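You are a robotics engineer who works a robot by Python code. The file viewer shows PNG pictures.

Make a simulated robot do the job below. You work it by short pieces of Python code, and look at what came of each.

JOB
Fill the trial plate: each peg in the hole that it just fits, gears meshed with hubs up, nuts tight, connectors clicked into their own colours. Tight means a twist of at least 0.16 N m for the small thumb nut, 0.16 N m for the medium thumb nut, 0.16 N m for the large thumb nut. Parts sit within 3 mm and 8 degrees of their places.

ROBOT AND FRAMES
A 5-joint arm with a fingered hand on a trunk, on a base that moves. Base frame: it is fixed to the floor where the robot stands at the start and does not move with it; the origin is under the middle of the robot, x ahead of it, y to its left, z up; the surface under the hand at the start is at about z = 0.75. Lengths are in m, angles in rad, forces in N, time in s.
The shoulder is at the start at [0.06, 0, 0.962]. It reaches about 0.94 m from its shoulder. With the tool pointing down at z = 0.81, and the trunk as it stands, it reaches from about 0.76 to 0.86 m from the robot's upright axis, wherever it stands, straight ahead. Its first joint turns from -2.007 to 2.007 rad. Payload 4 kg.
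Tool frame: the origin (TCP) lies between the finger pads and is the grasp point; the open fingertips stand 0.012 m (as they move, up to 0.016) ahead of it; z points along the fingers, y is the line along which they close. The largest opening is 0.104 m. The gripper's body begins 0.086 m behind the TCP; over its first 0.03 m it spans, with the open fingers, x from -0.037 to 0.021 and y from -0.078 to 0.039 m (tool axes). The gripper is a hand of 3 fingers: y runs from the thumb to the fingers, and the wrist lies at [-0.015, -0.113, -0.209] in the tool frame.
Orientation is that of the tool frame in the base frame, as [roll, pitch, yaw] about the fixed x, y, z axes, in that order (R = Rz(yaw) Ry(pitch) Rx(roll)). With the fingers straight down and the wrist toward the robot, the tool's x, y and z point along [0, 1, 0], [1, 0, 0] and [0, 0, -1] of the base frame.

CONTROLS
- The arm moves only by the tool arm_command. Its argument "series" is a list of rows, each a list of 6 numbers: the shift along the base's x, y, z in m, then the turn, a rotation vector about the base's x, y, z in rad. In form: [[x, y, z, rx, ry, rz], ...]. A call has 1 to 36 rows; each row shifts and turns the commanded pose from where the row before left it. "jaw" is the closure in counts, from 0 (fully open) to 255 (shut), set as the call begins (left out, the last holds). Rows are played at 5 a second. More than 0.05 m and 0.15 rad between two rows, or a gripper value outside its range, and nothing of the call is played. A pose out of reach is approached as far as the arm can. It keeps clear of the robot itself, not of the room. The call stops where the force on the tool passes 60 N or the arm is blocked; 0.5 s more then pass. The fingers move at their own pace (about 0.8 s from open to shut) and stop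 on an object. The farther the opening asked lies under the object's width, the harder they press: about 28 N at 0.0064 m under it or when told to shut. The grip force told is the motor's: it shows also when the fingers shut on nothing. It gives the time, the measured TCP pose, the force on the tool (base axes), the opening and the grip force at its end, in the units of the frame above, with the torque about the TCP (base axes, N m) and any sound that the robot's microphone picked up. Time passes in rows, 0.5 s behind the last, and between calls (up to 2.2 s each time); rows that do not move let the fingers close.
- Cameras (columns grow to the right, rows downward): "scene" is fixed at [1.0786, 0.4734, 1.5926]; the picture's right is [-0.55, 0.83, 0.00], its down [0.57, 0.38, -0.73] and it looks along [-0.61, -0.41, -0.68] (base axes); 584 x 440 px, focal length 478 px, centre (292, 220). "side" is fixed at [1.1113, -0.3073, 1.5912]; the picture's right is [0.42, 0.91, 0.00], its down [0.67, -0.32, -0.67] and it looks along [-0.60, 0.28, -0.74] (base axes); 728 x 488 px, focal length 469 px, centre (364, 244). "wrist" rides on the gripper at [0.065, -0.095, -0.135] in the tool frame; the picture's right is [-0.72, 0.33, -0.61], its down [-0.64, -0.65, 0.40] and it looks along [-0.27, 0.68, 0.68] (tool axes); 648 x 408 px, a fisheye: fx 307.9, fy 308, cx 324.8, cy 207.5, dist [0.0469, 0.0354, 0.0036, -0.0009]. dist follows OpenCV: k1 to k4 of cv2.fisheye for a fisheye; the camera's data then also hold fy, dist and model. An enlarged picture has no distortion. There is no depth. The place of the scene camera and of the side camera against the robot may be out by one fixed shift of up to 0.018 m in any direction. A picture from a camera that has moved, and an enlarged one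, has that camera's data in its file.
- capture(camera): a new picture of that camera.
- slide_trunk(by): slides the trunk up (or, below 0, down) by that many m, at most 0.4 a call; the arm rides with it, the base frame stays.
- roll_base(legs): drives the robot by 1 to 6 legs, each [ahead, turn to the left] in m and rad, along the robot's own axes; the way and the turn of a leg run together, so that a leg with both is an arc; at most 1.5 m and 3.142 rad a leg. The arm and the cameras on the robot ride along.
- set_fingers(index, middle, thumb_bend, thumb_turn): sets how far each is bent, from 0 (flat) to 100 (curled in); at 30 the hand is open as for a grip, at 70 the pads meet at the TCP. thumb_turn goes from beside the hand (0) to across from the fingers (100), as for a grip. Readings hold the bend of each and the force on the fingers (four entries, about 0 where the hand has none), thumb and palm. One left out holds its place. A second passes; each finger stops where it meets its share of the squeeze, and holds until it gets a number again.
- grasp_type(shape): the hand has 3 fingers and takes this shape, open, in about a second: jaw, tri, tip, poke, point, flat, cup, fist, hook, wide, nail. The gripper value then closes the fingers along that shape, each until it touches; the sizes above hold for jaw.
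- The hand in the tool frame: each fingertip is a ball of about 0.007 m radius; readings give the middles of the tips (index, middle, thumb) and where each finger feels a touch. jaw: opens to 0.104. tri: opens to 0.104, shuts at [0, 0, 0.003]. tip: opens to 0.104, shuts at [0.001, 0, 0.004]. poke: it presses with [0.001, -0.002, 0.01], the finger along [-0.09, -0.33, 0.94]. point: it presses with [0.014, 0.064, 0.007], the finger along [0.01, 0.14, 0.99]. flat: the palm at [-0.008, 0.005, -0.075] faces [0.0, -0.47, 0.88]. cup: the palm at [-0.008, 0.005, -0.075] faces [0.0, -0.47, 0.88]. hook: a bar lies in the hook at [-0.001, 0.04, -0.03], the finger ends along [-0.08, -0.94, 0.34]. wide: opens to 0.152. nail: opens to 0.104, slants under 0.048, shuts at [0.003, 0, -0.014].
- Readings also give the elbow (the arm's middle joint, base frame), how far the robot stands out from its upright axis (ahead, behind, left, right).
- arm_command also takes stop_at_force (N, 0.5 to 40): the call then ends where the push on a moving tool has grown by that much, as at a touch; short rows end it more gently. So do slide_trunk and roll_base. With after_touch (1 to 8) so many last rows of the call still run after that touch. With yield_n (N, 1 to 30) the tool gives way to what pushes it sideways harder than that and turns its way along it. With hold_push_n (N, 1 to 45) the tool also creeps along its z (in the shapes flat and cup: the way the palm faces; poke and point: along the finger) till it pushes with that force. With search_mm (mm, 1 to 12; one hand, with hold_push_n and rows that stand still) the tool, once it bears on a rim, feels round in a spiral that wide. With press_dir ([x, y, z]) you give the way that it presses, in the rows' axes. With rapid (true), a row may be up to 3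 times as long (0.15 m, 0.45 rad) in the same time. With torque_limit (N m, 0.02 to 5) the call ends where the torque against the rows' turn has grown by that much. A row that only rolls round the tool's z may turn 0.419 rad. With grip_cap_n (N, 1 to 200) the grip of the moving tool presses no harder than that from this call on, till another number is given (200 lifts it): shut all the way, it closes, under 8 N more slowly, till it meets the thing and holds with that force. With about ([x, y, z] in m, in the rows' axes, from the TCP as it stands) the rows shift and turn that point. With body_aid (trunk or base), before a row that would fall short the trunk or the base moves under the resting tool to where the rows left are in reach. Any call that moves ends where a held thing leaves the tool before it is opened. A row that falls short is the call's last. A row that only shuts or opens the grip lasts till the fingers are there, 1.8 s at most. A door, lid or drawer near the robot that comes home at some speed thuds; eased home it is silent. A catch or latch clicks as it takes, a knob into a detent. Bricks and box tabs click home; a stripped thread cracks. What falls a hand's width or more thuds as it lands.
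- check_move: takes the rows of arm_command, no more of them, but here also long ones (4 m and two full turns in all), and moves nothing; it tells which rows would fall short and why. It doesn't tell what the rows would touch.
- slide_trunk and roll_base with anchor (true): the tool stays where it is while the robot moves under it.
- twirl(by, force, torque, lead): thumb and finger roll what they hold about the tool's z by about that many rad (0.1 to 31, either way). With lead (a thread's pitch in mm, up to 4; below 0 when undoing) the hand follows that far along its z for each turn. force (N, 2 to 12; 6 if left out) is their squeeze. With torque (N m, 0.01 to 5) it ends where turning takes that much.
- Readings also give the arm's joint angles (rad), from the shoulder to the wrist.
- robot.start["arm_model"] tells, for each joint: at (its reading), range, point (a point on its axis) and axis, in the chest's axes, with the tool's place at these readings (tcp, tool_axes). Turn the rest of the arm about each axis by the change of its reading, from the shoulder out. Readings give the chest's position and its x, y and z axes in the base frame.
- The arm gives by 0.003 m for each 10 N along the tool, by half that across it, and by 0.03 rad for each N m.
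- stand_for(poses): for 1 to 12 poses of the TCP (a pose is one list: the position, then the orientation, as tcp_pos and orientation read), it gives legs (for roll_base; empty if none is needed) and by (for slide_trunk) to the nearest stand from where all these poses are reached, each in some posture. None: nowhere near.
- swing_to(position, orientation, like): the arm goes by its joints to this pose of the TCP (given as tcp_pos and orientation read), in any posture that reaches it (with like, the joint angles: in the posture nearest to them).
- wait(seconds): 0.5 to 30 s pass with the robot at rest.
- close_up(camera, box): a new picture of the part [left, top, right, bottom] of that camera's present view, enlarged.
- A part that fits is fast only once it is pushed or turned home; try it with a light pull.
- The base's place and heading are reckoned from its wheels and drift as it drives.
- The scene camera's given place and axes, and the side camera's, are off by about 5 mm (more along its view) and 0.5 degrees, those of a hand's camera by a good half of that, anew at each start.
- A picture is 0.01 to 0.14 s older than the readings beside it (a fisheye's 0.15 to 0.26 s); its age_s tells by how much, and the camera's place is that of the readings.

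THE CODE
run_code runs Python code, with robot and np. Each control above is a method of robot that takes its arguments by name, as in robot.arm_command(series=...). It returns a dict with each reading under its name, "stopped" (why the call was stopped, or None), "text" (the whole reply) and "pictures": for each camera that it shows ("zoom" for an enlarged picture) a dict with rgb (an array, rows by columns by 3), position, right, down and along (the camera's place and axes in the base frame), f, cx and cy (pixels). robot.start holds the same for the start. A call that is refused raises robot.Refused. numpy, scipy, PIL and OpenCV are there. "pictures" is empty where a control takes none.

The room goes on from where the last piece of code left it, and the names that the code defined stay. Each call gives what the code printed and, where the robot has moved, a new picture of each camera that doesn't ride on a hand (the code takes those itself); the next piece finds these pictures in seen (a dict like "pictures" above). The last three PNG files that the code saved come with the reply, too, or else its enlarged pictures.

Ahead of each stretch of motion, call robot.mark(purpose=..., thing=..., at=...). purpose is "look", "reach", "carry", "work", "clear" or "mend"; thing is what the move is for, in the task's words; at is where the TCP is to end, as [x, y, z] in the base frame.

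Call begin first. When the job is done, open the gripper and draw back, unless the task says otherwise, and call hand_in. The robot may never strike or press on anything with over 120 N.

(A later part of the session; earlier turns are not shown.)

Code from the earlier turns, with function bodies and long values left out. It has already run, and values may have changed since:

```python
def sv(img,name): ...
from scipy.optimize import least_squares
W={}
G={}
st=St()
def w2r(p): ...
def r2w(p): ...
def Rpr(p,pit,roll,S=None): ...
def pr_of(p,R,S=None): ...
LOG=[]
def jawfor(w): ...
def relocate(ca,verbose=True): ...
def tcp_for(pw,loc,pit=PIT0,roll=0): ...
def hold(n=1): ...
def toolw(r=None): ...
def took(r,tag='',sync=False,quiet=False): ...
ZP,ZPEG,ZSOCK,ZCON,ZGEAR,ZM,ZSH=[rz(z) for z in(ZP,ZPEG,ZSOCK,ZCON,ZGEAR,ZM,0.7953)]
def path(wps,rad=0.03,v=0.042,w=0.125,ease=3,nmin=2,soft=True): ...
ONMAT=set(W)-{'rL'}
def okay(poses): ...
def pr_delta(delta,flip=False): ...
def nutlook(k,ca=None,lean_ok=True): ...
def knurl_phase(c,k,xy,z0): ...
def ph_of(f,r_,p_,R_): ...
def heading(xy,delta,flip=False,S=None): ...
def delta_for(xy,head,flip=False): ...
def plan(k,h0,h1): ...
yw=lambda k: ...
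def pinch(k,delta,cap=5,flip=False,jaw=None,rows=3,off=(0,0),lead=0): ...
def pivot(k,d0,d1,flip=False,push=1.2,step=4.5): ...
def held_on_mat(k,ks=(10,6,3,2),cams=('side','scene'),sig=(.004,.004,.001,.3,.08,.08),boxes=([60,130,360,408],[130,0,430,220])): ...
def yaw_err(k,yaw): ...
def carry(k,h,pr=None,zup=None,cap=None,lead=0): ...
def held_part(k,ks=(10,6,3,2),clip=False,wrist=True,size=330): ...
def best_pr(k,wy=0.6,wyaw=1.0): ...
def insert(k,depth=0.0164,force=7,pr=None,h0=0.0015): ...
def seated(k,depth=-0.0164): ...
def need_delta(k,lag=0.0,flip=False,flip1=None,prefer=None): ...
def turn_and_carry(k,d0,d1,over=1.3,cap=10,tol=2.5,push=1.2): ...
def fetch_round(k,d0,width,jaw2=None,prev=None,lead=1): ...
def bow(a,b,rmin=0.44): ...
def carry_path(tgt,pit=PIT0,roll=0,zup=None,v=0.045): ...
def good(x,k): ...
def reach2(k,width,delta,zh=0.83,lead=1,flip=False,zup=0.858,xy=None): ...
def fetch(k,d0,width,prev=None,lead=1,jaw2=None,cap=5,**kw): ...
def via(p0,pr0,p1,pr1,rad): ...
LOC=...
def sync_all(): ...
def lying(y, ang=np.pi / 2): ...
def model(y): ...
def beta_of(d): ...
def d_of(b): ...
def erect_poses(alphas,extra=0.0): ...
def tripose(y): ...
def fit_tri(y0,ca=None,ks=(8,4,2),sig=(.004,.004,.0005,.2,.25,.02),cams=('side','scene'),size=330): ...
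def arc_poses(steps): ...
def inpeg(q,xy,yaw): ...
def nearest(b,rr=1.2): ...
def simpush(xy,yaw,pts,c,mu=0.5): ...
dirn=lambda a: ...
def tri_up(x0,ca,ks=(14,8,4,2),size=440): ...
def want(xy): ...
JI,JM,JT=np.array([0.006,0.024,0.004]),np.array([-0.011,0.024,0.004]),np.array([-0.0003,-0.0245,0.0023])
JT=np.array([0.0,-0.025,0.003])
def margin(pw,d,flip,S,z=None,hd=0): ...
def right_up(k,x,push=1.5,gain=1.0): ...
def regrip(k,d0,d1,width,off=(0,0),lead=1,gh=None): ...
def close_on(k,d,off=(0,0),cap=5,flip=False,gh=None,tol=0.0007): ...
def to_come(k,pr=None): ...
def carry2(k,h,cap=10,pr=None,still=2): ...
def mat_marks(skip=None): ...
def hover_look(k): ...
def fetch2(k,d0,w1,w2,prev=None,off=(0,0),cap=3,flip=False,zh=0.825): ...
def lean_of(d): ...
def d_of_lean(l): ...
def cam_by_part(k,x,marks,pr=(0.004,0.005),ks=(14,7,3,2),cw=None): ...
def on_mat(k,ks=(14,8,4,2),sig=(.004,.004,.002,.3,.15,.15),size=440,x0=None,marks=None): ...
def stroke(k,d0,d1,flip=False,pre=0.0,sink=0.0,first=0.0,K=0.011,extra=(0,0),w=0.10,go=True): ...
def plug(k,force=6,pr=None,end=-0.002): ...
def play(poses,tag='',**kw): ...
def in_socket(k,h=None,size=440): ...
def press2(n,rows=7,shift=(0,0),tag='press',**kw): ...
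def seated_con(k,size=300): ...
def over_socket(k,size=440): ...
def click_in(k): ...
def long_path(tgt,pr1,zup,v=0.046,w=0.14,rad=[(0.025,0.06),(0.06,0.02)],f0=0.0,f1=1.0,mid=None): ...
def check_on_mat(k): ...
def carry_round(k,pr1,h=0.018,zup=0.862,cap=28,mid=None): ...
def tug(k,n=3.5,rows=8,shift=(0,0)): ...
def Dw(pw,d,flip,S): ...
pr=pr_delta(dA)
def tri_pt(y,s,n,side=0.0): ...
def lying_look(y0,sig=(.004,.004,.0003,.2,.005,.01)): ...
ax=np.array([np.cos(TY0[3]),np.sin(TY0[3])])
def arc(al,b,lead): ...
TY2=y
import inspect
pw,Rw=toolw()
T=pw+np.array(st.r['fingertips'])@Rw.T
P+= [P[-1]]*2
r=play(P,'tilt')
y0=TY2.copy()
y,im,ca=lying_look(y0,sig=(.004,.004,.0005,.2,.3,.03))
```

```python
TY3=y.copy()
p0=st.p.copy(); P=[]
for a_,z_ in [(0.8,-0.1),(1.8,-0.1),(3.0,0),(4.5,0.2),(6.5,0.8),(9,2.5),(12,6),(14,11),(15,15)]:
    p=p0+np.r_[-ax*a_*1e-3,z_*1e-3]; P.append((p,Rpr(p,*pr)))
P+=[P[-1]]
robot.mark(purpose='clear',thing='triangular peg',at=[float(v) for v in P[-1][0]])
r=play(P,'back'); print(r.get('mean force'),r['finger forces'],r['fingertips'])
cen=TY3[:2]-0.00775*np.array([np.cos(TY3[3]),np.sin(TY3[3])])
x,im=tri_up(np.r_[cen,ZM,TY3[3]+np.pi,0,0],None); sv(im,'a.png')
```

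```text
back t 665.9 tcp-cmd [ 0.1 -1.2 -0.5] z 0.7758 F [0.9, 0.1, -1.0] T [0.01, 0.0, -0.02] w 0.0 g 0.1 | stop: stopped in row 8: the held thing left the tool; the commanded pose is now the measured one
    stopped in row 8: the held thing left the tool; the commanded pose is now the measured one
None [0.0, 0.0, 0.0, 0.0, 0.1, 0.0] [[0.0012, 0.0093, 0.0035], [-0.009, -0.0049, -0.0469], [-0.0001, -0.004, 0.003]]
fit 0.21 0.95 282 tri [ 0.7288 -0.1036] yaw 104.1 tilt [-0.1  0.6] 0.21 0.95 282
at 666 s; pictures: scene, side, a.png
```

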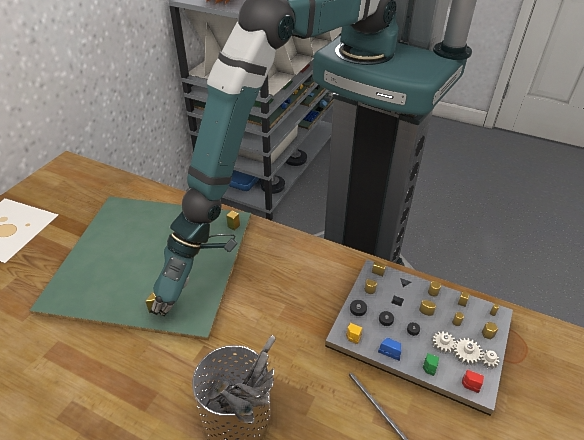

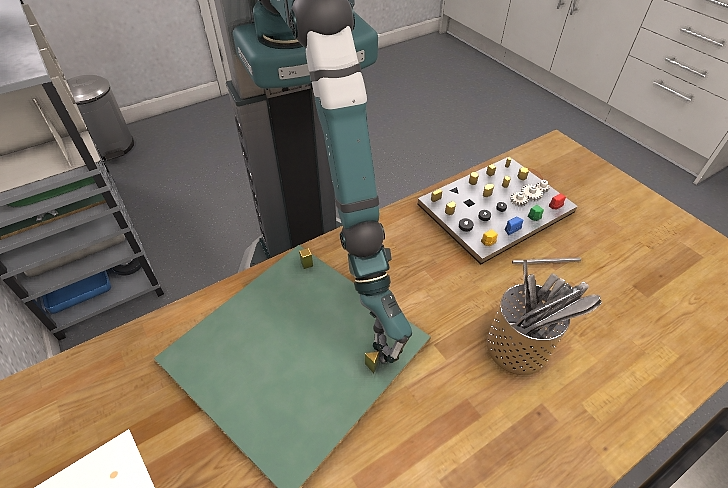

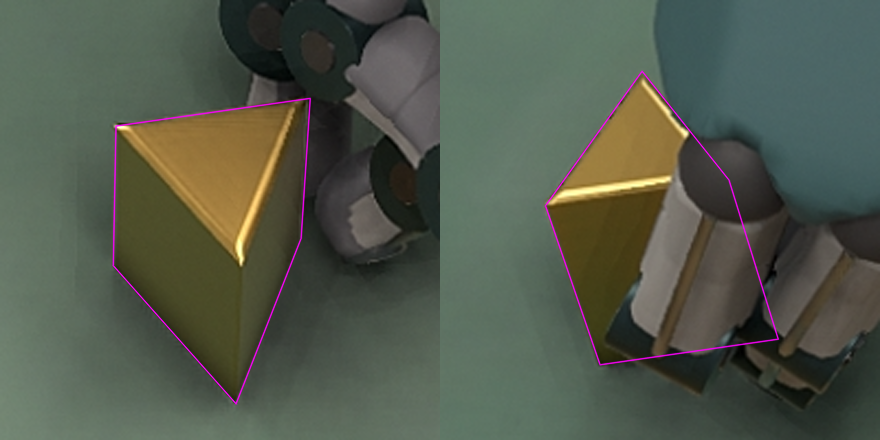

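```python
print('tcp',st.r['tcp_pos'],'st.p',st.p)
sync_all(); st.R=Rpr(st.p,*pr_of(st.p,st.R))
W['tri']['xy']=x[:2].copy(); W['tri']['yaw']=x[3]; TRI_LIES=False; print(W['tri'].keys(), ONMAT)
for d in (0,-4,-6,-8): 
    pr_=pr_delta(np.radians(d)); R=Rpr(w2r(np.r_[x[:2],.79]),*pr_); print(d,np.degrees(heading(w2r(np.r_[x[:2],.8])[:2],np.radians(d))).round(1),'lean',np.degrees(np.arccos(-R[2,2])).round(1),margin(np.r_[x[:2],.79],d,False,st.S),margin(np.r_[x[:2],.84],d,False,st.S))
print(JI,JM,JT,G['tri'])
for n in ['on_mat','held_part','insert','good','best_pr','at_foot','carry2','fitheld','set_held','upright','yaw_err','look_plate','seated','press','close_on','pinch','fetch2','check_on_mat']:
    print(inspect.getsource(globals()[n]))
```

```text
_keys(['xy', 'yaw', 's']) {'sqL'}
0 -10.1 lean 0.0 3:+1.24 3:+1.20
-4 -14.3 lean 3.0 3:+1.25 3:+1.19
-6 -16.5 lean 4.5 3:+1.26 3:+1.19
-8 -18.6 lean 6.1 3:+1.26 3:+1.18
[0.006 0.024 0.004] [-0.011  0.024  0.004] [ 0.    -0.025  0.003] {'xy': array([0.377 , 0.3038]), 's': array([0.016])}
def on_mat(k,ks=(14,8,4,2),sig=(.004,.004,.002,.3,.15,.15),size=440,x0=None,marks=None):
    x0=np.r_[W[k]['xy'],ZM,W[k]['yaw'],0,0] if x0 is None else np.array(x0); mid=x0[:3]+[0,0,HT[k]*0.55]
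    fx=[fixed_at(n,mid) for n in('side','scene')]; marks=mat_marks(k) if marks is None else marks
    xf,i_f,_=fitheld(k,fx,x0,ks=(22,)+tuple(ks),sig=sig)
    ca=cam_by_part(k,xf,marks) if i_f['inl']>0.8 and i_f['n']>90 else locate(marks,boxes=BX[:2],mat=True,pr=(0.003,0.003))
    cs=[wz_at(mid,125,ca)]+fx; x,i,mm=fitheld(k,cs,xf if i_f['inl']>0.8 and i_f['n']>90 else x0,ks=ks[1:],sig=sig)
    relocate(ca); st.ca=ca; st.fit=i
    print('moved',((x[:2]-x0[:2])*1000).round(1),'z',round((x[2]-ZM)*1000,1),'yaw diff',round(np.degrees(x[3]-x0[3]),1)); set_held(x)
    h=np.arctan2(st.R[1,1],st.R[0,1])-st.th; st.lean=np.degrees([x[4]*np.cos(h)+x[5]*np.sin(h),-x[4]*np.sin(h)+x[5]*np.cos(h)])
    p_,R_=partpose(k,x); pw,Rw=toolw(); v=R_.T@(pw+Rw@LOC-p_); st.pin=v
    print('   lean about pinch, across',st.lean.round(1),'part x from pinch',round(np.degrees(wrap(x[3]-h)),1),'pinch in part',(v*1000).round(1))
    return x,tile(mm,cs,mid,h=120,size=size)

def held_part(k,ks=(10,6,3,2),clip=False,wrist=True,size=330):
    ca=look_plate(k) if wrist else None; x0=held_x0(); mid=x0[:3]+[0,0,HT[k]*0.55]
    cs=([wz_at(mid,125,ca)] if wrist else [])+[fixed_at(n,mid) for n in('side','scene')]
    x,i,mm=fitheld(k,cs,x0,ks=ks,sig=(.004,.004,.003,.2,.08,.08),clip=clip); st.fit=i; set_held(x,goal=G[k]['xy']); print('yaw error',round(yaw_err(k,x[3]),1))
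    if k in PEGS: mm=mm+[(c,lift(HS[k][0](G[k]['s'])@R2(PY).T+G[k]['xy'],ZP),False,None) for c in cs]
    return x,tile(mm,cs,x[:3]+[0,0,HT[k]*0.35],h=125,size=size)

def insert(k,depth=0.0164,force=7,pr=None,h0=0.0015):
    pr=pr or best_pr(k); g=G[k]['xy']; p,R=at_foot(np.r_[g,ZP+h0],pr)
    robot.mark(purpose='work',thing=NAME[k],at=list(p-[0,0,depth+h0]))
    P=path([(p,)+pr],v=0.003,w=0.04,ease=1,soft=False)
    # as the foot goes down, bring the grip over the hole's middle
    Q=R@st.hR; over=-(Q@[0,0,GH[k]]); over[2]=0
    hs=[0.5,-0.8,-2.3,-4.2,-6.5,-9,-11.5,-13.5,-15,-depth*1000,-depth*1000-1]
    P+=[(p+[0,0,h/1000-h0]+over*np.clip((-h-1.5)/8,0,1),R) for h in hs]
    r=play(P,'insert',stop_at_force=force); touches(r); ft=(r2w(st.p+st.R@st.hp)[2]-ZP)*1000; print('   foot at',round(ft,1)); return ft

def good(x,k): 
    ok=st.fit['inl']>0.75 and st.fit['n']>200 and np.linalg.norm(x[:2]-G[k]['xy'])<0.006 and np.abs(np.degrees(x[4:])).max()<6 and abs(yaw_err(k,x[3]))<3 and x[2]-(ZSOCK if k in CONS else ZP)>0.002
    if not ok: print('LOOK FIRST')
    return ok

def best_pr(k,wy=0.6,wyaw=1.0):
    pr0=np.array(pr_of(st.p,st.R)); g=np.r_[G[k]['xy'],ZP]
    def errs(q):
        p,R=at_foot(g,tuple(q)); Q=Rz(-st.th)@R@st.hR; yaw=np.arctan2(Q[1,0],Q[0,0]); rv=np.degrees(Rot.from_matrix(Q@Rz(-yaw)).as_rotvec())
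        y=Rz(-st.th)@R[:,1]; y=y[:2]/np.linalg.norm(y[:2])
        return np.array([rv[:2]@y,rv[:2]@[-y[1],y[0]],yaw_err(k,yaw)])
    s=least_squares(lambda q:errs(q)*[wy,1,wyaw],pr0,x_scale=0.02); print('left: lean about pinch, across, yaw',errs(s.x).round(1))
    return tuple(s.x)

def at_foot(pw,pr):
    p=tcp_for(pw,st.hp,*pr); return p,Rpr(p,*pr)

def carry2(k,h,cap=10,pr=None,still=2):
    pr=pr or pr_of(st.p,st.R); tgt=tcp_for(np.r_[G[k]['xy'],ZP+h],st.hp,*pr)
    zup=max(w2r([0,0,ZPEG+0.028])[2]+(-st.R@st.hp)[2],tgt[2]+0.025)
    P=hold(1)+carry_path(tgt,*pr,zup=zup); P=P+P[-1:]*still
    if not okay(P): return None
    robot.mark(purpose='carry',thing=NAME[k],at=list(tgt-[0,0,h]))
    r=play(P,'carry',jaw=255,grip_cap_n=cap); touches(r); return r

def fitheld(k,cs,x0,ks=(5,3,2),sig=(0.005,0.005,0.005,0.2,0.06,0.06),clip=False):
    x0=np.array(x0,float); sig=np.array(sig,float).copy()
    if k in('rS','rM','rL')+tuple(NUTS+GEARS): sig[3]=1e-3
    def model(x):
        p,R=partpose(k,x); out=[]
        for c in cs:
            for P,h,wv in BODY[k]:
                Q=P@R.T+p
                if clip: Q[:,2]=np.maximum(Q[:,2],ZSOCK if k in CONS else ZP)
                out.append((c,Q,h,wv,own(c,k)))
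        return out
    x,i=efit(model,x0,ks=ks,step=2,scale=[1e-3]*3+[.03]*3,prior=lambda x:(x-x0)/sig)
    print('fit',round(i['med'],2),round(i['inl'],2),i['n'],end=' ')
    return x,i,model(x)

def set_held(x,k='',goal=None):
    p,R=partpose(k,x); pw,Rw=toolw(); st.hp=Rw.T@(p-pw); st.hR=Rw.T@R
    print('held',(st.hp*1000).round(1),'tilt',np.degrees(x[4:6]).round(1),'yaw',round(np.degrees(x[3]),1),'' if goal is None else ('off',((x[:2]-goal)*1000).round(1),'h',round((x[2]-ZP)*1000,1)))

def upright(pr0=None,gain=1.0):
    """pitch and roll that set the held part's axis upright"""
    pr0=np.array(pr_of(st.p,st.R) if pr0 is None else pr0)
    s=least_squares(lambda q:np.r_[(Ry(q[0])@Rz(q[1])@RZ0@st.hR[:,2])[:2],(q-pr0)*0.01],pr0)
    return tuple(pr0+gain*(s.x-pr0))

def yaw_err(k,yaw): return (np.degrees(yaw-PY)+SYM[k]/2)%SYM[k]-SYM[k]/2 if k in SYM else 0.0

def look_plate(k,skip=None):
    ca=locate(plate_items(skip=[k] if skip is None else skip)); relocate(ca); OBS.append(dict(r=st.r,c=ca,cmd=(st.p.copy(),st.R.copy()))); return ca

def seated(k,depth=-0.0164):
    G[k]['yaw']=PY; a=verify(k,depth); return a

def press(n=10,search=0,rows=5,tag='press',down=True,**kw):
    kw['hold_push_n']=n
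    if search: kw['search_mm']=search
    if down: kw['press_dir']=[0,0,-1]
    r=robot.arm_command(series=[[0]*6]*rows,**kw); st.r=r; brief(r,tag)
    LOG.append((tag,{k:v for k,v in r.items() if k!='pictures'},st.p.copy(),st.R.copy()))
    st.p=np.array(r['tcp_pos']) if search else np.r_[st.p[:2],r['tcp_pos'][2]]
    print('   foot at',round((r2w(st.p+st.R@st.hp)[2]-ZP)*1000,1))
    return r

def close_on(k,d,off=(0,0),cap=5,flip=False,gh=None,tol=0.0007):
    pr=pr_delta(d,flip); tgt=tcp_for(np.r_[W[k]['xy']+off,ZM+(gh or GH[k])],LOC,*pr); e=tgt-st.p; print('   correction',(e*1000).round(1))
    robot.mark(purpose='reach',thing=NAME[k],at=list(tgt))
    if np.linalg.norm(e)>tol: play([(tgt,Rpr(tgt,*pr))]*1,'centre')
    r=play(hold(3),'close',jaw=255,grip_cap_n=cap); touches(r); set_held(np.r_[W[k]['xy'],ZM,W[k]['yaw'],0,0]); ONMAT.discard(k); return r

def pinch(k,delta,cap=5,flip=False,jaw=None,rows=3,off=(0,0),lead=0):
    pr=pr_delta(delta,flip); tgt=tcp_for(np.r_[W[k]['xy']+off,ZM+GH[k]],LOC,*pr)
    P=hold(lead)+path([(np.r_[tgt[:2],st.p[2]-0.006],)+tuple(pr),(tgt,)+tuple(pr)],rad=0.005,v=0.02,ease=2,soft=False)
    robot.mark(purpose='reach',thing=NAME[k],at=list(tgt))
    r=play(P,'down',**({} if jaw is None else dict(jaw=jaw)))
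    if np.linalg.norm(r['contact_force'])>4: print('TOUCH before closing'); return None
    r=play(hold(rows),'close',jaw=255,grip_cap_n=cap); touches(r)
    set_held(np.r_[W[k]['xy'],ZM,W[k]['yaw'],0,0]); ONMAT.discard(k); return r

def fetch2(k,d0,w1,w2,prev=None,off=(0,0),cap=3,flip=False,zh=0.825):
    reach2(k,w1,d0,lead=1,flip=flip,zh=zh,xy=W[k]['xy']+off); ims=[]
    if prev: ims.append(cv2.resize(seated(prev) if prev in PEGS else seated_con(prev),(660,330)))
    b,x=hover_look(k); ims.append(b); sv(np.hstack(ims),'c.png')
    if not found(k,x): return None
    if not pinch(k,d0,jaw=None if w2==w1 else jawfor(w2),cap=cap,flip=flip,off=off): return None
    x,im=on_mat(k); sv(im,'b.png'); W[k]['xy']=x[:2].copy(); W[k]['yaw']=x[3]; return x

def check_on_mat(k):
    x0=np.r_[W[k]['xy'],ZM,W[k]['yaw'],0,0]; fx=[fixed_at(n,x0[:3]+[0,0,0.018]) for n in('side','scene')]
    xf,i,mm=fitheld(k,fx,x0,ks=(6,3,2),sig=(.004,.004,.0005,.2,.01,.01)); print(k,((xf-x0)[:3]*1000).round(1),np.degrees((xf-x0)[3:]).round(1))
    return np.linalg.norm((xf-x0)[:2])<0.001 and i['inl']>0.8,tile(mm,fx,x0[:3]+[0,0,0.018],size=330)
at 666 s; pictures: none, as the robot has not moved
```

```python
pw,Rw=toolw(); T=pw+np.array(st.r['fingertips'])@Rw.T
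print('gaps',[round(nearest(inpeg(t*1000,W['tri']['xy']*1000,W['tri']['yaw']))[0],1) for t in T[[0,2]]])
dT=np.radians(-2.5); prT=pr_delta(dT)
LOCJ=np.array([-0.0025,-0.0005,0.0035])
hov=tcp_for(np.r_[W['tri']['xy'],ZM+0.068],LOCJ,*prT)
p1=st.p+np.r_[-ax*0.006,0.022]; p2=np.r_[st.p[:2]-ax*0.006,hov[2]+0.002]
P=path([(p1,)+tuple(pr),(p2,)+tuple(0.65*np.array(pr)+0.35*np.array(prT)),(hov,)+tuple(prT)],rad=0.012,v=0.02,w=0.09,ease=2,soft=False)
for p,R in P:
    T=r2w(p)+np.array(st.r['fingertips'])@R.T
    print((T[[0,2],2]-ZM).round(3),[round(nearest(inpeg(t*1000,W['tri']['xy']*1000,W['tri']['yaw']))[0],1) for t in T[[0,2]]],np.degrees(np.arccos(-R[2,2])).round(1))
print(okay(P))
```

```text
gaps [np.float64(2.9), np.float64(3.0)]
[0.016 0.017] [np.float64(4.2), np.float64(4.0)] 21.3
[0.03  0.031] [np.float64(7.6), np.float64(6.9)] 20.9
[0.046 0.047] [np.float64(8.2), np.float64(8.0)] 18.2
[0.06 0.06] [np.float64(7.8), np.float64(8.4)] 15.2
[0.07 0.07] [np.float64(6.2), np.float64(7.5)] 12.2
[0.07 0.07] [np.float64(2.2), np.float64(3.3)] 9.5
[0.069 0.07 ] [np.float64(-0.3), np.float64(-0.7)] 6.7
[0.069 0.069] [np.float64(-2.2), np.float64(-4.1)] 4.0
[0.069 0.069] [np.float64(-4.1), np.float64(-7.3)] 1.3
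[0.068 0.069] [np.float64(-5.6), np.float64(-6.4)] 1.1
[0.068 0.069] [np.float64(-6.3), np.float64(-5.3)] 1.9
True
at 666 s; pictures: scene, side
```

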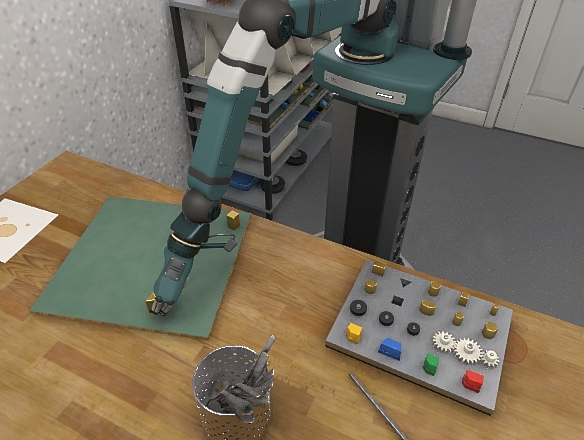

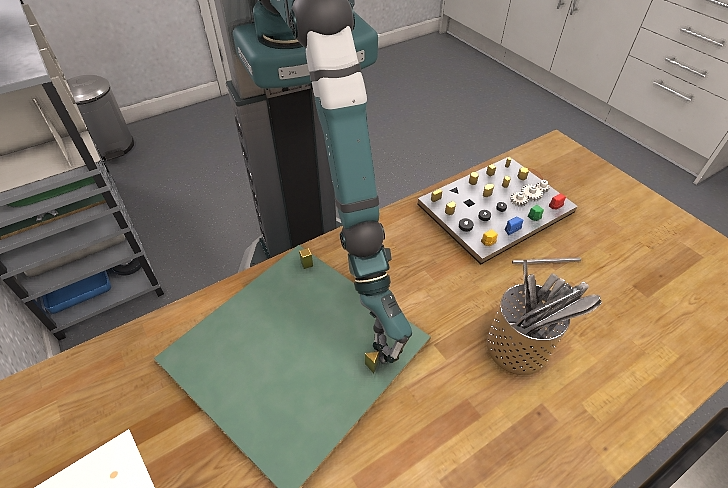

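```python
robot.mark(purpose='reach',thing='triangular peg',at=[float(v) for v in hov-[0,0,0.036]])
r=play(P,'up')
r=took(robot.grasp_type(shape='jaw'),'jaw'); print(r['fingertips'],r['bend'])
cen=W['tri']['xy']
x,im=tri_up(np.r_[cen,ZM,W['tri']['yaw'],0,0],None)
ca=cam_by_part('tri',x,mat_marks('tri')); relocate(ca)
x,im=tri_up(x,ca,ks=(6,3,2)); sv(im,'a.png')
```

```text
up t 668.5 tcp-cmd [-0.4 -1.2 -0.2] z 0.8333 F [0.0, 0.2, 0.4] T [-0.02, 0.01, -0.02] w 0.0 g 5.1 | stop: None
jaw t 669.4 tcp-cmd [-0.6 -1.4 -0.2] z 0.8333 F [0.6, 0.4, -0.7] T [0.03, 0.01, 0.02] w 0.0947 g 0.0 | stop: None
[[0.004, 0.0552, 0.0033], [-0.0115, 0.0542, 0.004], [0.0005, -0.055, 0.0031]] [32.0, 34.0, 35.0, 98.0]
fit 0.13 1.0 245 tri [ 0.729  -0.1036] yaw 104.0 tilt [-0.1  0.3] 0.13 1.0 245
cam 0.26 1.0 304 shift [-1.4  0.8  1.1] change [-1.2 -0.3 -0.7] rot err [-0.2   0.3   0.04]
fit 0.15 1.0 538 tri [ 0.729  -0.1036] yaw 104.1 tilt [-0.2  0.3] 0.15 1.0 538
at 670 s; pictures: scene, side, a.png
```

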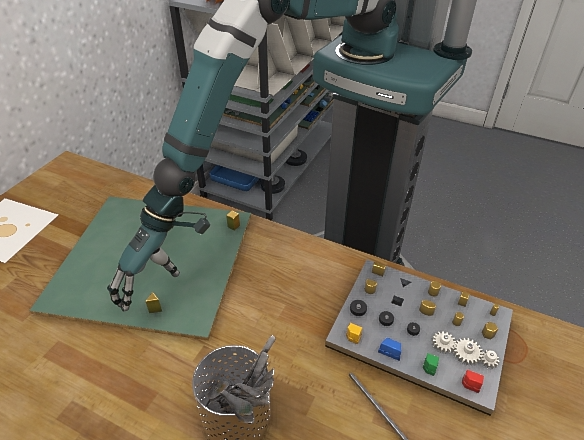

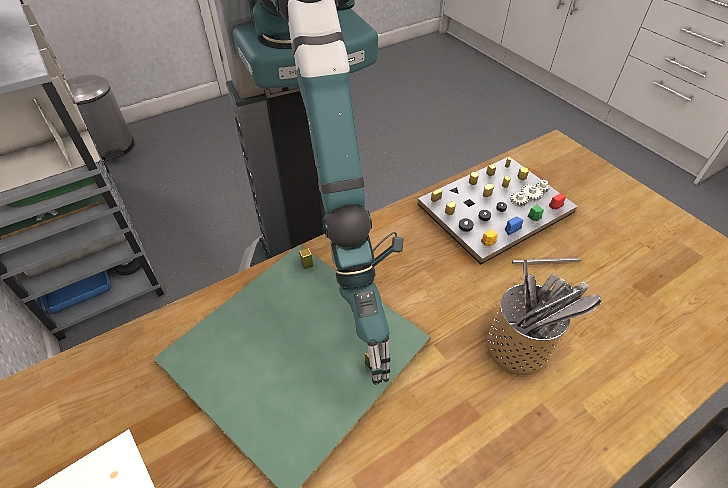

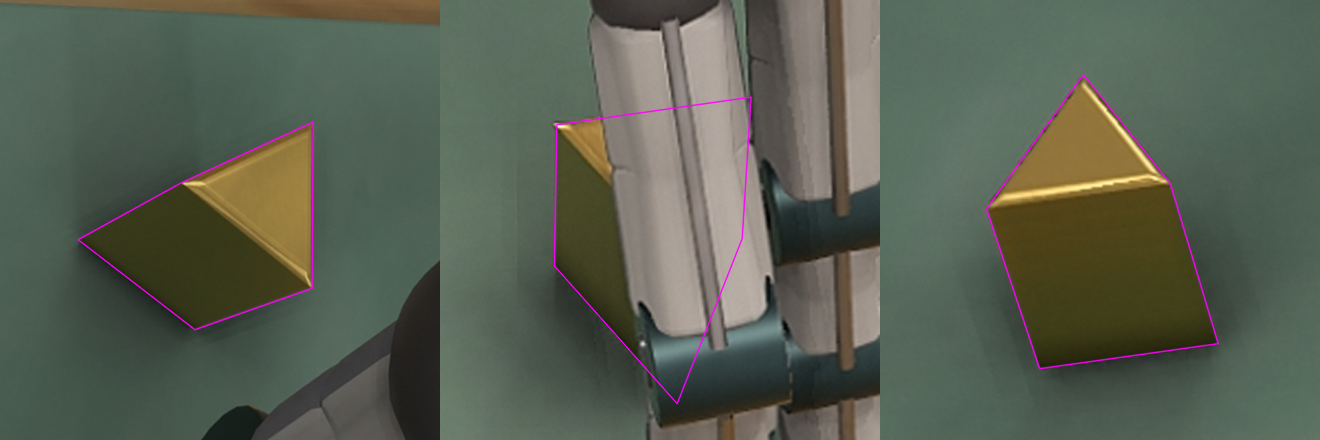

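```python
W['tri']['xy']=x[:2].copy(); W['tri']['yaw']=x[3]
for t in LOG:
    if t[1].get('shape')=='jaw' and t[1]['gripper_width']<0.06: print(t[0],t[1]['time'],t[1]['gripper_width'],(np.array(t[1]['fingertips'])*1000).round(1).tolist(),t[1]['bend'],t[1]['finger forces'])
```

```text
hover 2.4 0.0409 [[6.0, 27.9, 4.1], [-10.6, 28.5, 2.7], [-0.2, -29.1, 2.9]] [54.0, 54.0, 54.0, 100.0] [0.1, 0.1, 0.0, 0.1, 0.0, 0.0]
down 4.3 0.0409 [[6.0, 27.9, 4.1], [-10.6, 28.5, 2.7], [-0.2, -29.1, 2.9]] [54.0, 54.0, 54.0, 100.0] [0.0, 0.0, 0.0, 0.0, 0.0, 0.1]
close 6.0 0.015 [[6.0, 13.8, 4.0], [-10.7, 12.4, 4.4], [-0.4, -16.7, 2.4]] [65.0, 65.0, 63.0, 100.0] [4.8, 1.8, 0.1, 0.0, 6.7, 0.1]
carry 10.4 0.0139 [[6.0, 13.8, 4.0], [-11.4, 12.4, 2.3], [-1.3, -14.8, 3.5]] [65.0, 66.0, 64.0, 100.0] [13.3, 7.5, 0.1, 0.1, 17.6, 0.1]
insert 12.9 0.0139 [[6.0, 13.8, 4.0], [-11.4, 12.4, 2.3], [-1.3, -14.8, 3.5]] [65.0, 66.0, 64.0, 100.0] [12.9, 6.4, 0.1, 0.0, 18.1, 0.1]
press 30.8 0.0148 [[7.2, 12.5, 3.1], [-11.9, 13.4, 3.4], [-0.2, -14.4, 3.5]] [67.0, 66.0, 64.0, 100.0] [12.1, 7.4, 0.0, 0.0, 18.5, 0.0]
reach 37.0 0.0369 [[6.0, 24.5, 3.8], [-10.5, 25.0, 3.3], [1.2, -26.4, 3.4]] [57.0, 56.0, 57.0, 100.0] [0.0, 0.0, 0.1, 0.1, 0.1, 0.0]
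down 38.3 0.0369 [[6.0, 24.5, 3.8], [-10.5, 25.0, 3.3], [1.2, -26.4, 3.4]] [57.0, 56.0, 57.0, 100.0] [0.1, 0.0, 0.0, 0.1, 0.1, 0.0]
close 40.6 0.0118 [[7.1, 12.1, 4.1], [-11.7, 11.5, 3.1], [-0.4, -11.0, 1.8]] [66.0, 67.0, 66.0, 100.0] [9.0, 6.0, 0.0, 0.1, 15.1, 0.0]
carry 46.0 0.0086 [[4.0, 11.0, 3.1], [-13.3, 12.7, 3.5], [-3.3, -10.8, 2.8]] [68.0, 66.0, 67.0, 100.0] [17.2, 14.6, 0.0, 0.0, 20.2, 0.1]
align 47.2 0.0087 [[4.7, 10.6, 2.8], [-12.0, 13.0, 4.9], [-3.3, -10.8, 2.8]] [69.0, 66.0, 67.0, 100.0] [17.5, 14.6, 0.0, 0.0, 19.9, 0.1]
press 49.7 0.0095 [[6.1, 8.7, 3.2], [-11.5, 13.8, 4.1], [-1.5, -10.3, 1.2]] [70.0, 65.0, 67.0, 100.0] [13.9, 14.3, 0.0, 0.0, 17.1, 0.0]
press 50.8 0.0092 [[6.1, 8.7, 3.2], [-12.6, 13.0, 3.6], [-0.6, -10.6, 2.4]] [70.0, 66.0, 67.0, 100.0] [13.5, 14.1, 0.0, 0.0, 20.2, 0.0]
reach 56.8 0.0339 [[5.8, 23.4, 4.2], [-11.6, 23.2, 3.5], [-0.3, -24.0, 2.7]] [57.0, 58.0, 56.0, 100.0] [0.0, 0.0, 0.0, 0.0, 0.1, 0.0]
down 57.9 0.0339 [[5.8, 23.4, 4.2], [-11.6, 23.2, 3.5], [-0.3, -24.0, 2.7]] [57.0, 58.0, 56.0, 100.0] [0.1, 1.5, 0.1, 0.0, 0.1, 0.0]
close 59.4 0.0162 [[5.6, 13.4, 3.5], [-10.6, 12.4, 3.1], [-0.3, -14.3, 2.9]] [66.0, 66.0, 63.0, 100.0] [2.5, 0.7, 0.0, 0.0, 3.3, 0.0]
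carry 64.7 0.0112 [[6.1, 11.4, 3.8], [-11.0, 12.0, 4.0], [1.9, -13.9, 2.9]] [67.0, 67.0, 65.0, 100.0] [4.5, 2.4, 0.0, 0.0, 5.6, 0.0]
on shaft 67.3 0.0112 [[6.1, 11.4, 3.8], [-11.0, 12.0, 4.0], [-0.2, -14.4, 3.7]] [67.0, 66.0, 65.0, 100.0] [4.5, 2.9, 0.1, 0.0, 6.6, 0.0]
mesh 69.7 0.0113 [[6.1, 11.4, 3.8], [-11.0, 12.0, 4.0], [-0.2, -14.4, 3.7]] [67.0, 66.0, 65.0, 100.0] [4.2, 3.2, 0.0, 0.0, 6.8, 0.0]
reach 74.8 0.0299 [[6.1, 21.5, 3.7], [-11.3, 21.4, 3.7], [0.0, -23.0, 2.3]] [59.0, 59.0, 58.0, 100.0] [0.1, 0.1, 0.0, 0.0, 0.0, 0.0]
down 75.9 0.0299 [[6.1, 21.5, 3.7], [-11.3, 21.4, 3.7], [0.0, -23.0, 2.3]] [59.0, 59.0, 58.0, 100.0] [0.0, 0.0, 0.1, 0.1, 0.0, 0.1]
close 77.4 0.0128 [[6.2, 12.6, 4.4], [-11.4, 9.8, 3.6], [-0.2, -14.1, 1.7]] [67.0, 68.0, 64.0, 100.0] [6.7, 4.3, 0.0, 0.0, 9.5, 0.1]
carry 82.3 0.0128 [[6.2, 12.6, 4.4], [-11.4, 9.8, 3.6], [-0.2, -14.1, 1.7]] [67.0, 68.0, 64.0, 100.0] [6.4, 4.3, 0.1, 0.0, 9.2, 0.1]
on shaft 85.0 0.0129 [[5.4, 11.3, 2.7], [-11.4, 9.8, 3.6], [-0.2, -14.1, 1.7]] [67.0, 68.0, 64.0, 100.0] [6.4, 4.5, 0.1, 0.1, 9.8, 0.0]
mesh 87.5 0.0129 [[5.4, 11.3, 2.7], [-11.4, 9.8, 3.6], [-0.2, -14.1, 1.7]] [67.0, 68.0, 64.0, 100.0] [6.0, 4.8, 0.0, 0.0, 10.1, 0.0]
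reach 92.5 0.0284 [[6.2, 21.4, 3.7], [-11.4, 21.2, 4.4], [0.6, -22.2, 3.2]] [60.0, 59.0, 60.0, 100.0] [0.0, 0.0, 0.0, 0.1, 0.1, 0.1]
square 445.0 0.0349 [[5.9, 24.0, 3.5], [-11.1, 23.9, 4.0], [0.4, -25.6, 3.8]] [58.0, 57.0, 57.0, 100.0] [0.4, 0.1, 0.0, 0.0, 0.0, 0.0]
rise 446.1 0.0335 [[5.9, 24.0, 3.5], [-11.1, 23.9, 4.0], [0.4, -25.6, 3.8]] [57.0, 57.0, 57.0, 100.0] [0.0, 0.0, 0.1, 0.0, 0.0, 0.1]
close 447.4 0.019 [[5.8, 12.4, 3.9], [-11.7, 15.9, 3.1], [0.2, -17.3, 2.2]] [66.0, 63.0, 61.0, 100.0] [0.1, 0.2, 0.0, 0.0, 0.7, 0.0]
open 448.9 0.0327 [[6.2, 24.7, 3.8], [-10.8, 24.9, 3.3], [0.5, -25.2, 3.7]] [56.0, 56.0, 57.0, 100.0] [0.0, 0.0, 0.0, 0.0, 0.0, 0.0]
over 450.4 0.0327 [[6.2, 24.7, 3.8], [-10.8, 24.9, 3.3], [0.5, -25.2, 3.7]] [56.0, 56.0, 57.0, 100.0] [0.0, 0.0, 0.1, 0.0, 0.0, 0.0]
at 670 s; pictures: none, as the robot has not moved
```

```python
def gaps(r=None,xy=None,yaw=None):
    r=r or st.r; pw,Rw=toolw(); T=pw+np.array(r['fingertips'])@Rw.T
    xy=W['tri']['xy'] if xy is None else xy; yaw=W['tri']['yaw'] if yaw is None else yaw
    g=[nearest(inpeg(t*1000,xy*1000,yaw))[0] for t in T]; print('gaps',np.round(g,1),'heights',((T[:,2]-ZM)*1000).round(1),'tips',(np.array(r['fingertips'])*1000).round(1).tolist()); return np.array(g),T
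tgt=tcp_for(np.r_[W['tri']['xy'],ZM+0.032],np.array([-0.0027,-0.0018,0.0035]),*prT)
R=Rpr(tgt,*prT); T=r2w(tgt)+np.array([[6.1,18.5,3.8],[-11.3,18.5,3.8],[0.2,-19.5,3]])*1e-3@R.T
print([round(nearest(inpeg(t*1000,W['tri']['xy']*1000,W['tri']['yaw']))[0],1) for t in T])
P=hold(1)+path([(np.r_[tgt[:2],st.p[2]-0.008],)+tuple(prT),(tgt,)+tuple(prT)],rad=0.005,v=0.010,ease=2,soft=False); P+=[P[-1]]
robot.mark(purpose='reach',thing='triangular peg',at=[float(v) for v in tgt])
r=play(P,'down',jaw=jawfor(0.023)); print(r['finger forces'])
x,im=on_mat('tri',sig=(.004,.004,.0005,.3,.05,.05)); sv(im,'a.png'); print(x[:2],np.degrees(x[3:])); gaps(xy=x[:2],yaw=x[3])
```

```text
[np.float64(3.8), np.float64(2.4), np.float64(3.1)]
down t 673.2 tcp-cmd [ 0.2 -1.7 -0.4] z 0.7964 F [-0.1, -0.1, 0.7] T [0.0, -0.02, 0.03] w 0.0231 g 0.0 | stop: None
[0.1, 0.0, 0.1, 0.0, 0.0, 0.0]
fit 0.13 0.97 205 cam 0.1 0.9 260 fit 0.14 0.98 454 shift [-0.8  0.3  0.2] change [ 0.5 -0.5 -1. ] rot err [-0.26  0.16  0.11]
moved [ 0.1 -0.1] z 0.1 yaw diff -0.1
held [-4.2 -1.1 36.3] tilt [-0.3  0.1] yaw 103.9 
   lean about pinch, across [-0.3  0.1] part x from pinch 116.5 pinch in part [ 3.2 -0.4 33. ]
[ 0.7291 -0.1037] [103.9345  -0.2584   0.1095]
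gaps [3.8 2.3 4.9] heights [32.8 31.8 33.2] tips [[5.7, 19.2, 3.9], [-11.5, 19.3, 4.4], [0.1, -20.6, 3.3]]
at 673 s; pictures: scene, side, a.png
```

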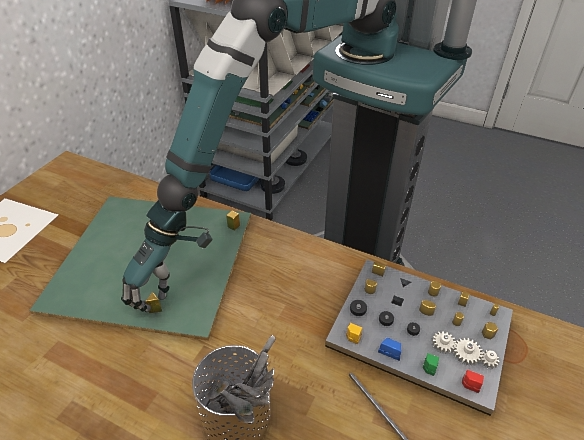

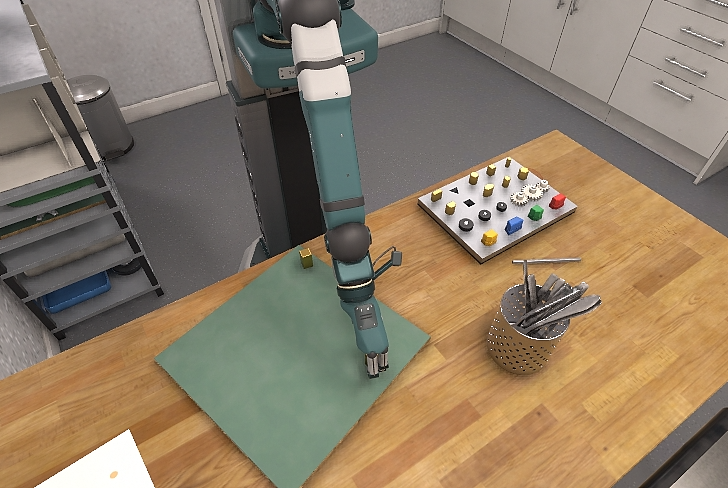

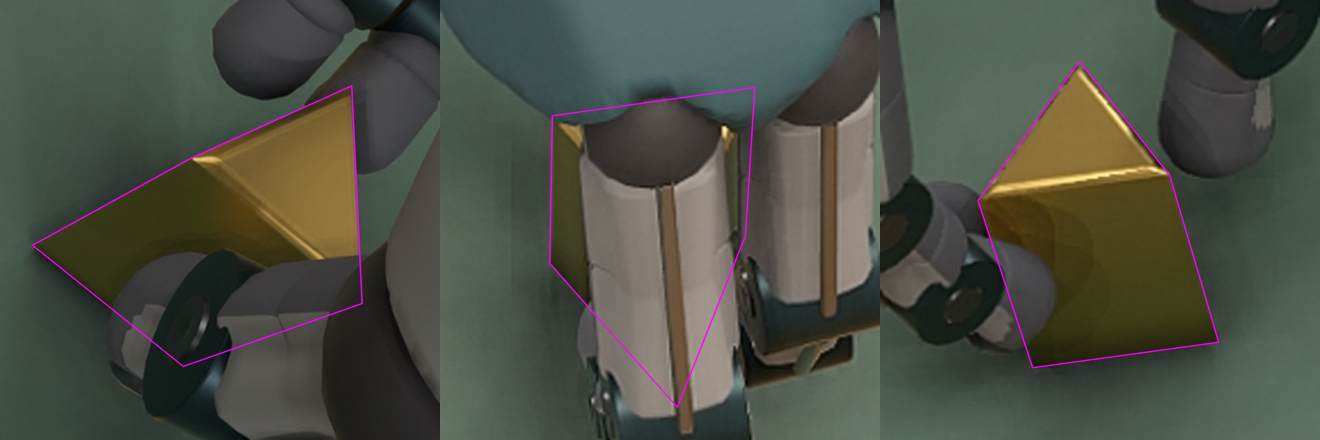

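```python
W['tri']['xy']=x[:2].copy(); W['tri']['yaw']=x[3]
pw,Rw=toolw(); TT=np.array([[5.9,19.1,3.9],[-11.3,19.2,4.1]])*1e-3
def gg(d): return np.array([nearest(inpeg((pw+np.r_[d*1e-3,0]+Rw@t)*1000,W['tri']['xy']*1000,W['tri']['yaw']))[0] for t in TT])-0.25
s=least_squares(gg,np.array([-4.,1.])); d=s.x; print(d,gg(d),'in tool',Rw.T@np.r_[d,0])
p0=st.p.copy(); P=[(p0+np.r_[d*1e-3*f,0],) for f in (0.3,0.65,0.9,1,1,1)]; P=[(p[0],Rpr(p[0],*prT)) for p in P]
r=play(P,'notch'); print(r['finger forces'])
x,im=on_mat('tri',sig=(.004,.004,.0005,.3,.05,.05)); sv(im,'a.png'); print(x[:2],np.degrees(x[3:])); gaps(xy=x[:2],yaw=x[3])
```

```text
[-5.2107  0.1324] [-0. -0.] in tool [-1.0045 -5.1145 -0.0328]
notch t 674.4 tcp-cmd [ 1.1 -0.3 -0.4] z 0.7964 F [0.3, 0.5, 0.0] T [-0.02, 0.01, 0.01] w 0.0232 g 0.1 | stop: None
    mean force: [0.08, 0.2, 0.08]
[0.3, 0.0, 0.0, 0.1, 0.0, 0.0]
fit 0.11 0.92 214 cam 0.12 0.9 271 fit 0.12 0.95 487 shift [-1.3  0.3  0.6] change [-0.5  0.   0.4] rot err [-0.28  0.19  0.17]
moved [ 0. -0.] z 0.1 yaw diff 0.1
held [-3.3  3.6 35.9] tilt [-0.3 -0. ] yaw 104.1 
   lean about pinch, across [-0.3 -0.1] part x from pinch 116.7 pinch in part [ 4.4  4.1 32.5]
[ 0.7291 -0.1037] [104.0567  -0.2969  -0.014 ]
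gaps [0.4 0.6 9.5] heights [32.4 31.3 32.8] tips [[5.7, 19.2, 3.9], [-11.5, 19.3, 4.4], [0.1, -20.6, 3.3]]
at 674 s; pictures: scene, side, a.png
```

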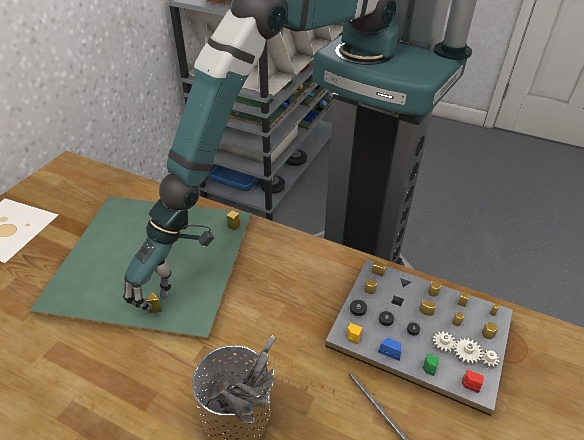

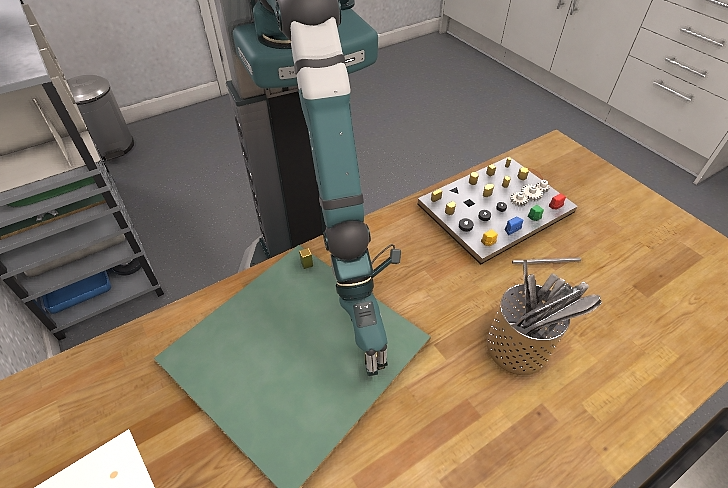

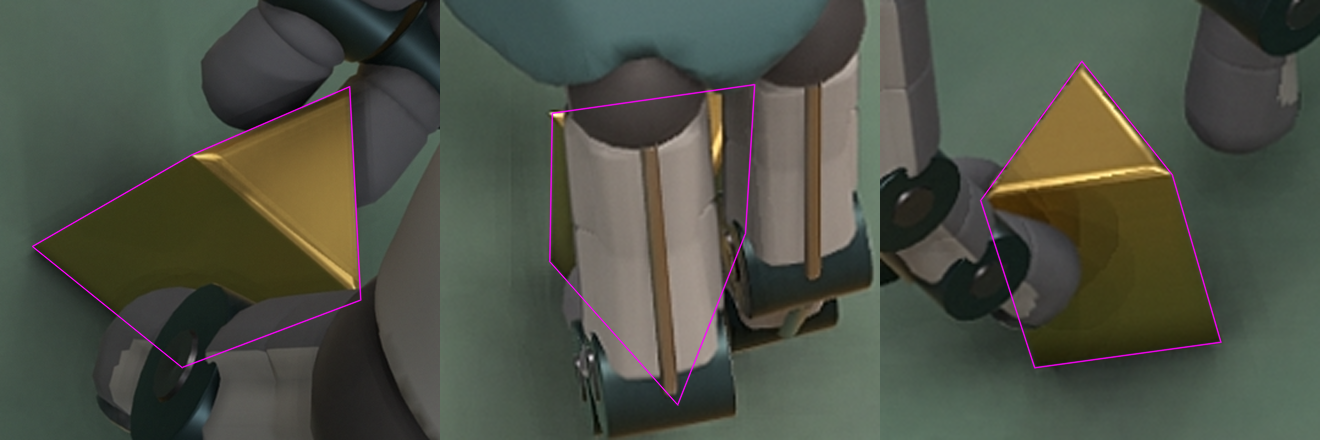

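```python
r=took(robot.set_fingers(thumb_bend=69),'thumb'); print(r['finger forces'],r['bend'],r['touch'])
x,im=on_mat('tri',sig=(.004,.004,.001,.3,.1,.1)); sv(im,'a.png'); print(x[:2],np.degrees(x[3:])); print((np.array(r['fingertips'])*1000).round(1).tolist())
```

```text
thumb t 675.7 tcp-cmd [ 1.  -0.3 -0.5] z 0.7963 F [0.0, -0.7, 0.0] T [0.02, 0.03, -0.01] w 0.0149 g 0.8 | stop: None
    mean force: [0.35, 0.27, -0.14] / touch: [-, -, [0.0002, -0.0033, 0.0035]]
[0.4, 0.0, 0.0, 0.1, 0.4, 0.0] [61.0, 61.0, 68.0, 100.0] [None, None, [0.0002, -0.0033, 0.0035]]
fit 0.18 0.92 216 cam 0.14 0.89 259 fit 0.13 0.97 461 shift [-1.2  0.3  0.8] change [ 0.2 -0.1  0.2] rot err [-0.32  0.14  0.15]
moved [-0. -0.] z 0.1 yaw diff -0.0
held [-3.3  3.7 35.7] tilt [-0.3  0.1] yaw 103.9 
   lean about pinch, across [-0.3  0. ] part x from pinch 116.6 pinch in part [ 4.5  4.2 32.3]
[ 0.7291 -0.1037] [103.9259  -0.2838   0.0853]
[[5.7, 19.2, 3.9], [-11.5, 19.3, 4.4], [-0.4, -10.8, 3.5]]
at 676 s; pictures: scene, side, a.png
```

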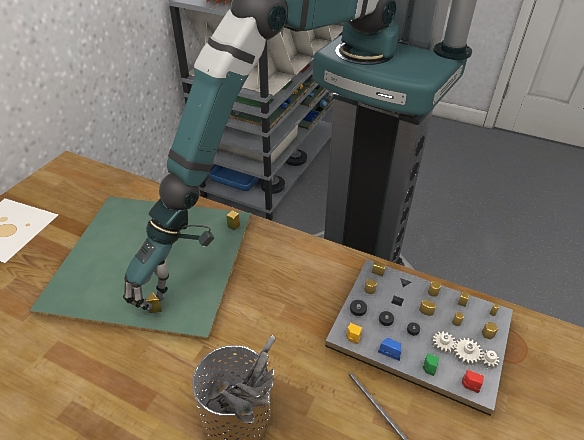

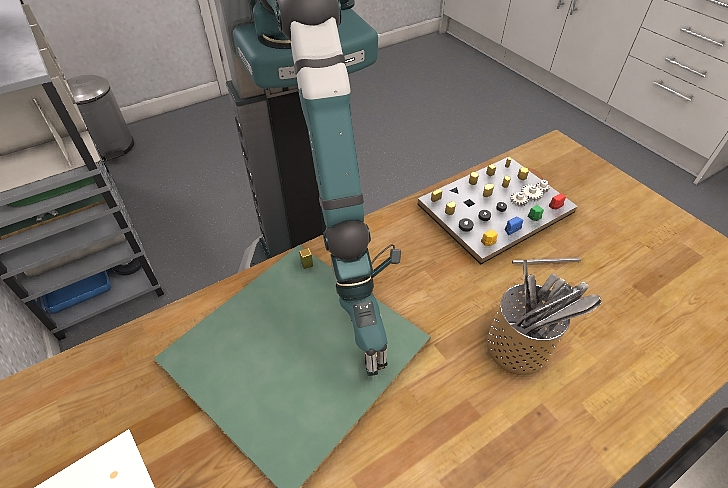

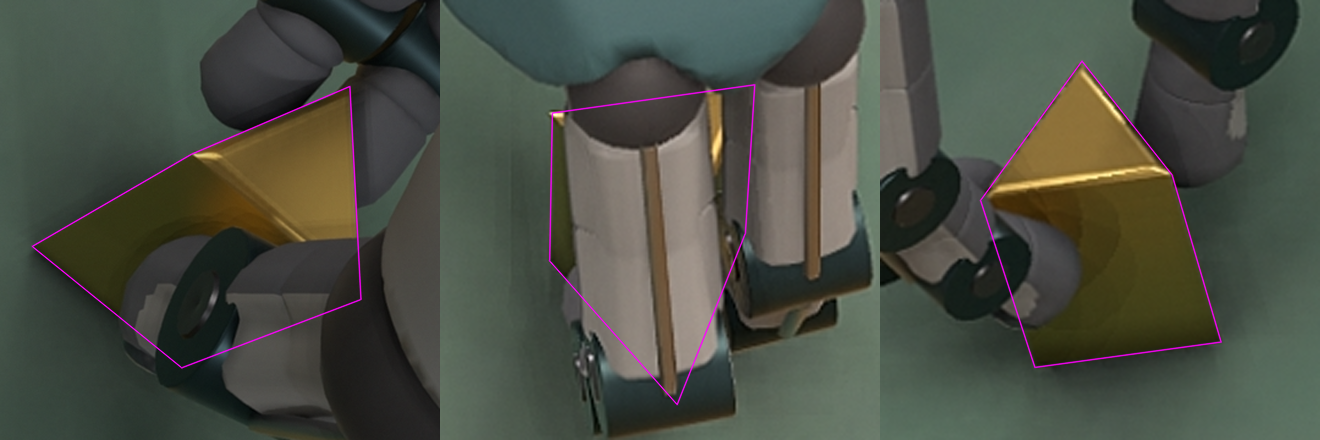

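```python
r=play(hold(3),'close',jaw=255,grip_cap_n=7); print(r['finger forces'],r['bend'],r['touch'])
x,im=on_mat('tri',sig=(.004,.004,.001,.3,.1,.1)); sv(im,'a.png'); print(x[:2],np.degrees(x[3:])); print((np.array(r['fingertips'])*1000).round(1).tolist())
```

```text
close t 676.8 tcp-cmd [ 0.9 -0.7 -0.5] z 0.7963 F [0.1, 0.1, 0.2] T [0.0, 0.02, 0.01] w 0.008 g 7.1 | stop: None
    mean force: [0.02, -0.19, 0.46] / touch: [-, [-0.0073, 0.005, 0.0051], [0.0005, -0.0056, 0.0031]]
[0.2, 2.4, 0.0, 0.1, 1.8, 0.0] [61.0, 68.0, 67.0, 100.0] [None, [-0.0073, 0.005, 0.0051], [0.0005, -0.0056, 0.0031]]
fit 0.17 0.93 166 cam 0.1 1.0 125 fit 0.21 0.96 207 shift [-1.4  0.4  1.6] change [-0.2  0.1  0.8] rot err [-0.28 -0.2   0.13]
moved [-3.3 -1.3] z -3.5 yaw diff -2.2
held [-5.3  0.6 38.4] tilt [-1.3 -1.2] yaw 101.7 
   lean about pinch, across [-1.  -1.4] part x from pinch 114.4 pinch in part [ 4.1  0.1 35.2]
[ 0.7258 -0.105 ] [101.7233  -1.3144  -1.1906]
[[5.9, 18.0, 3.9], [-10.5, 8.1, 5.0], [-0.5, -13.2, 3.4]]
at 677 s; pictures: scene, side, a.png
```

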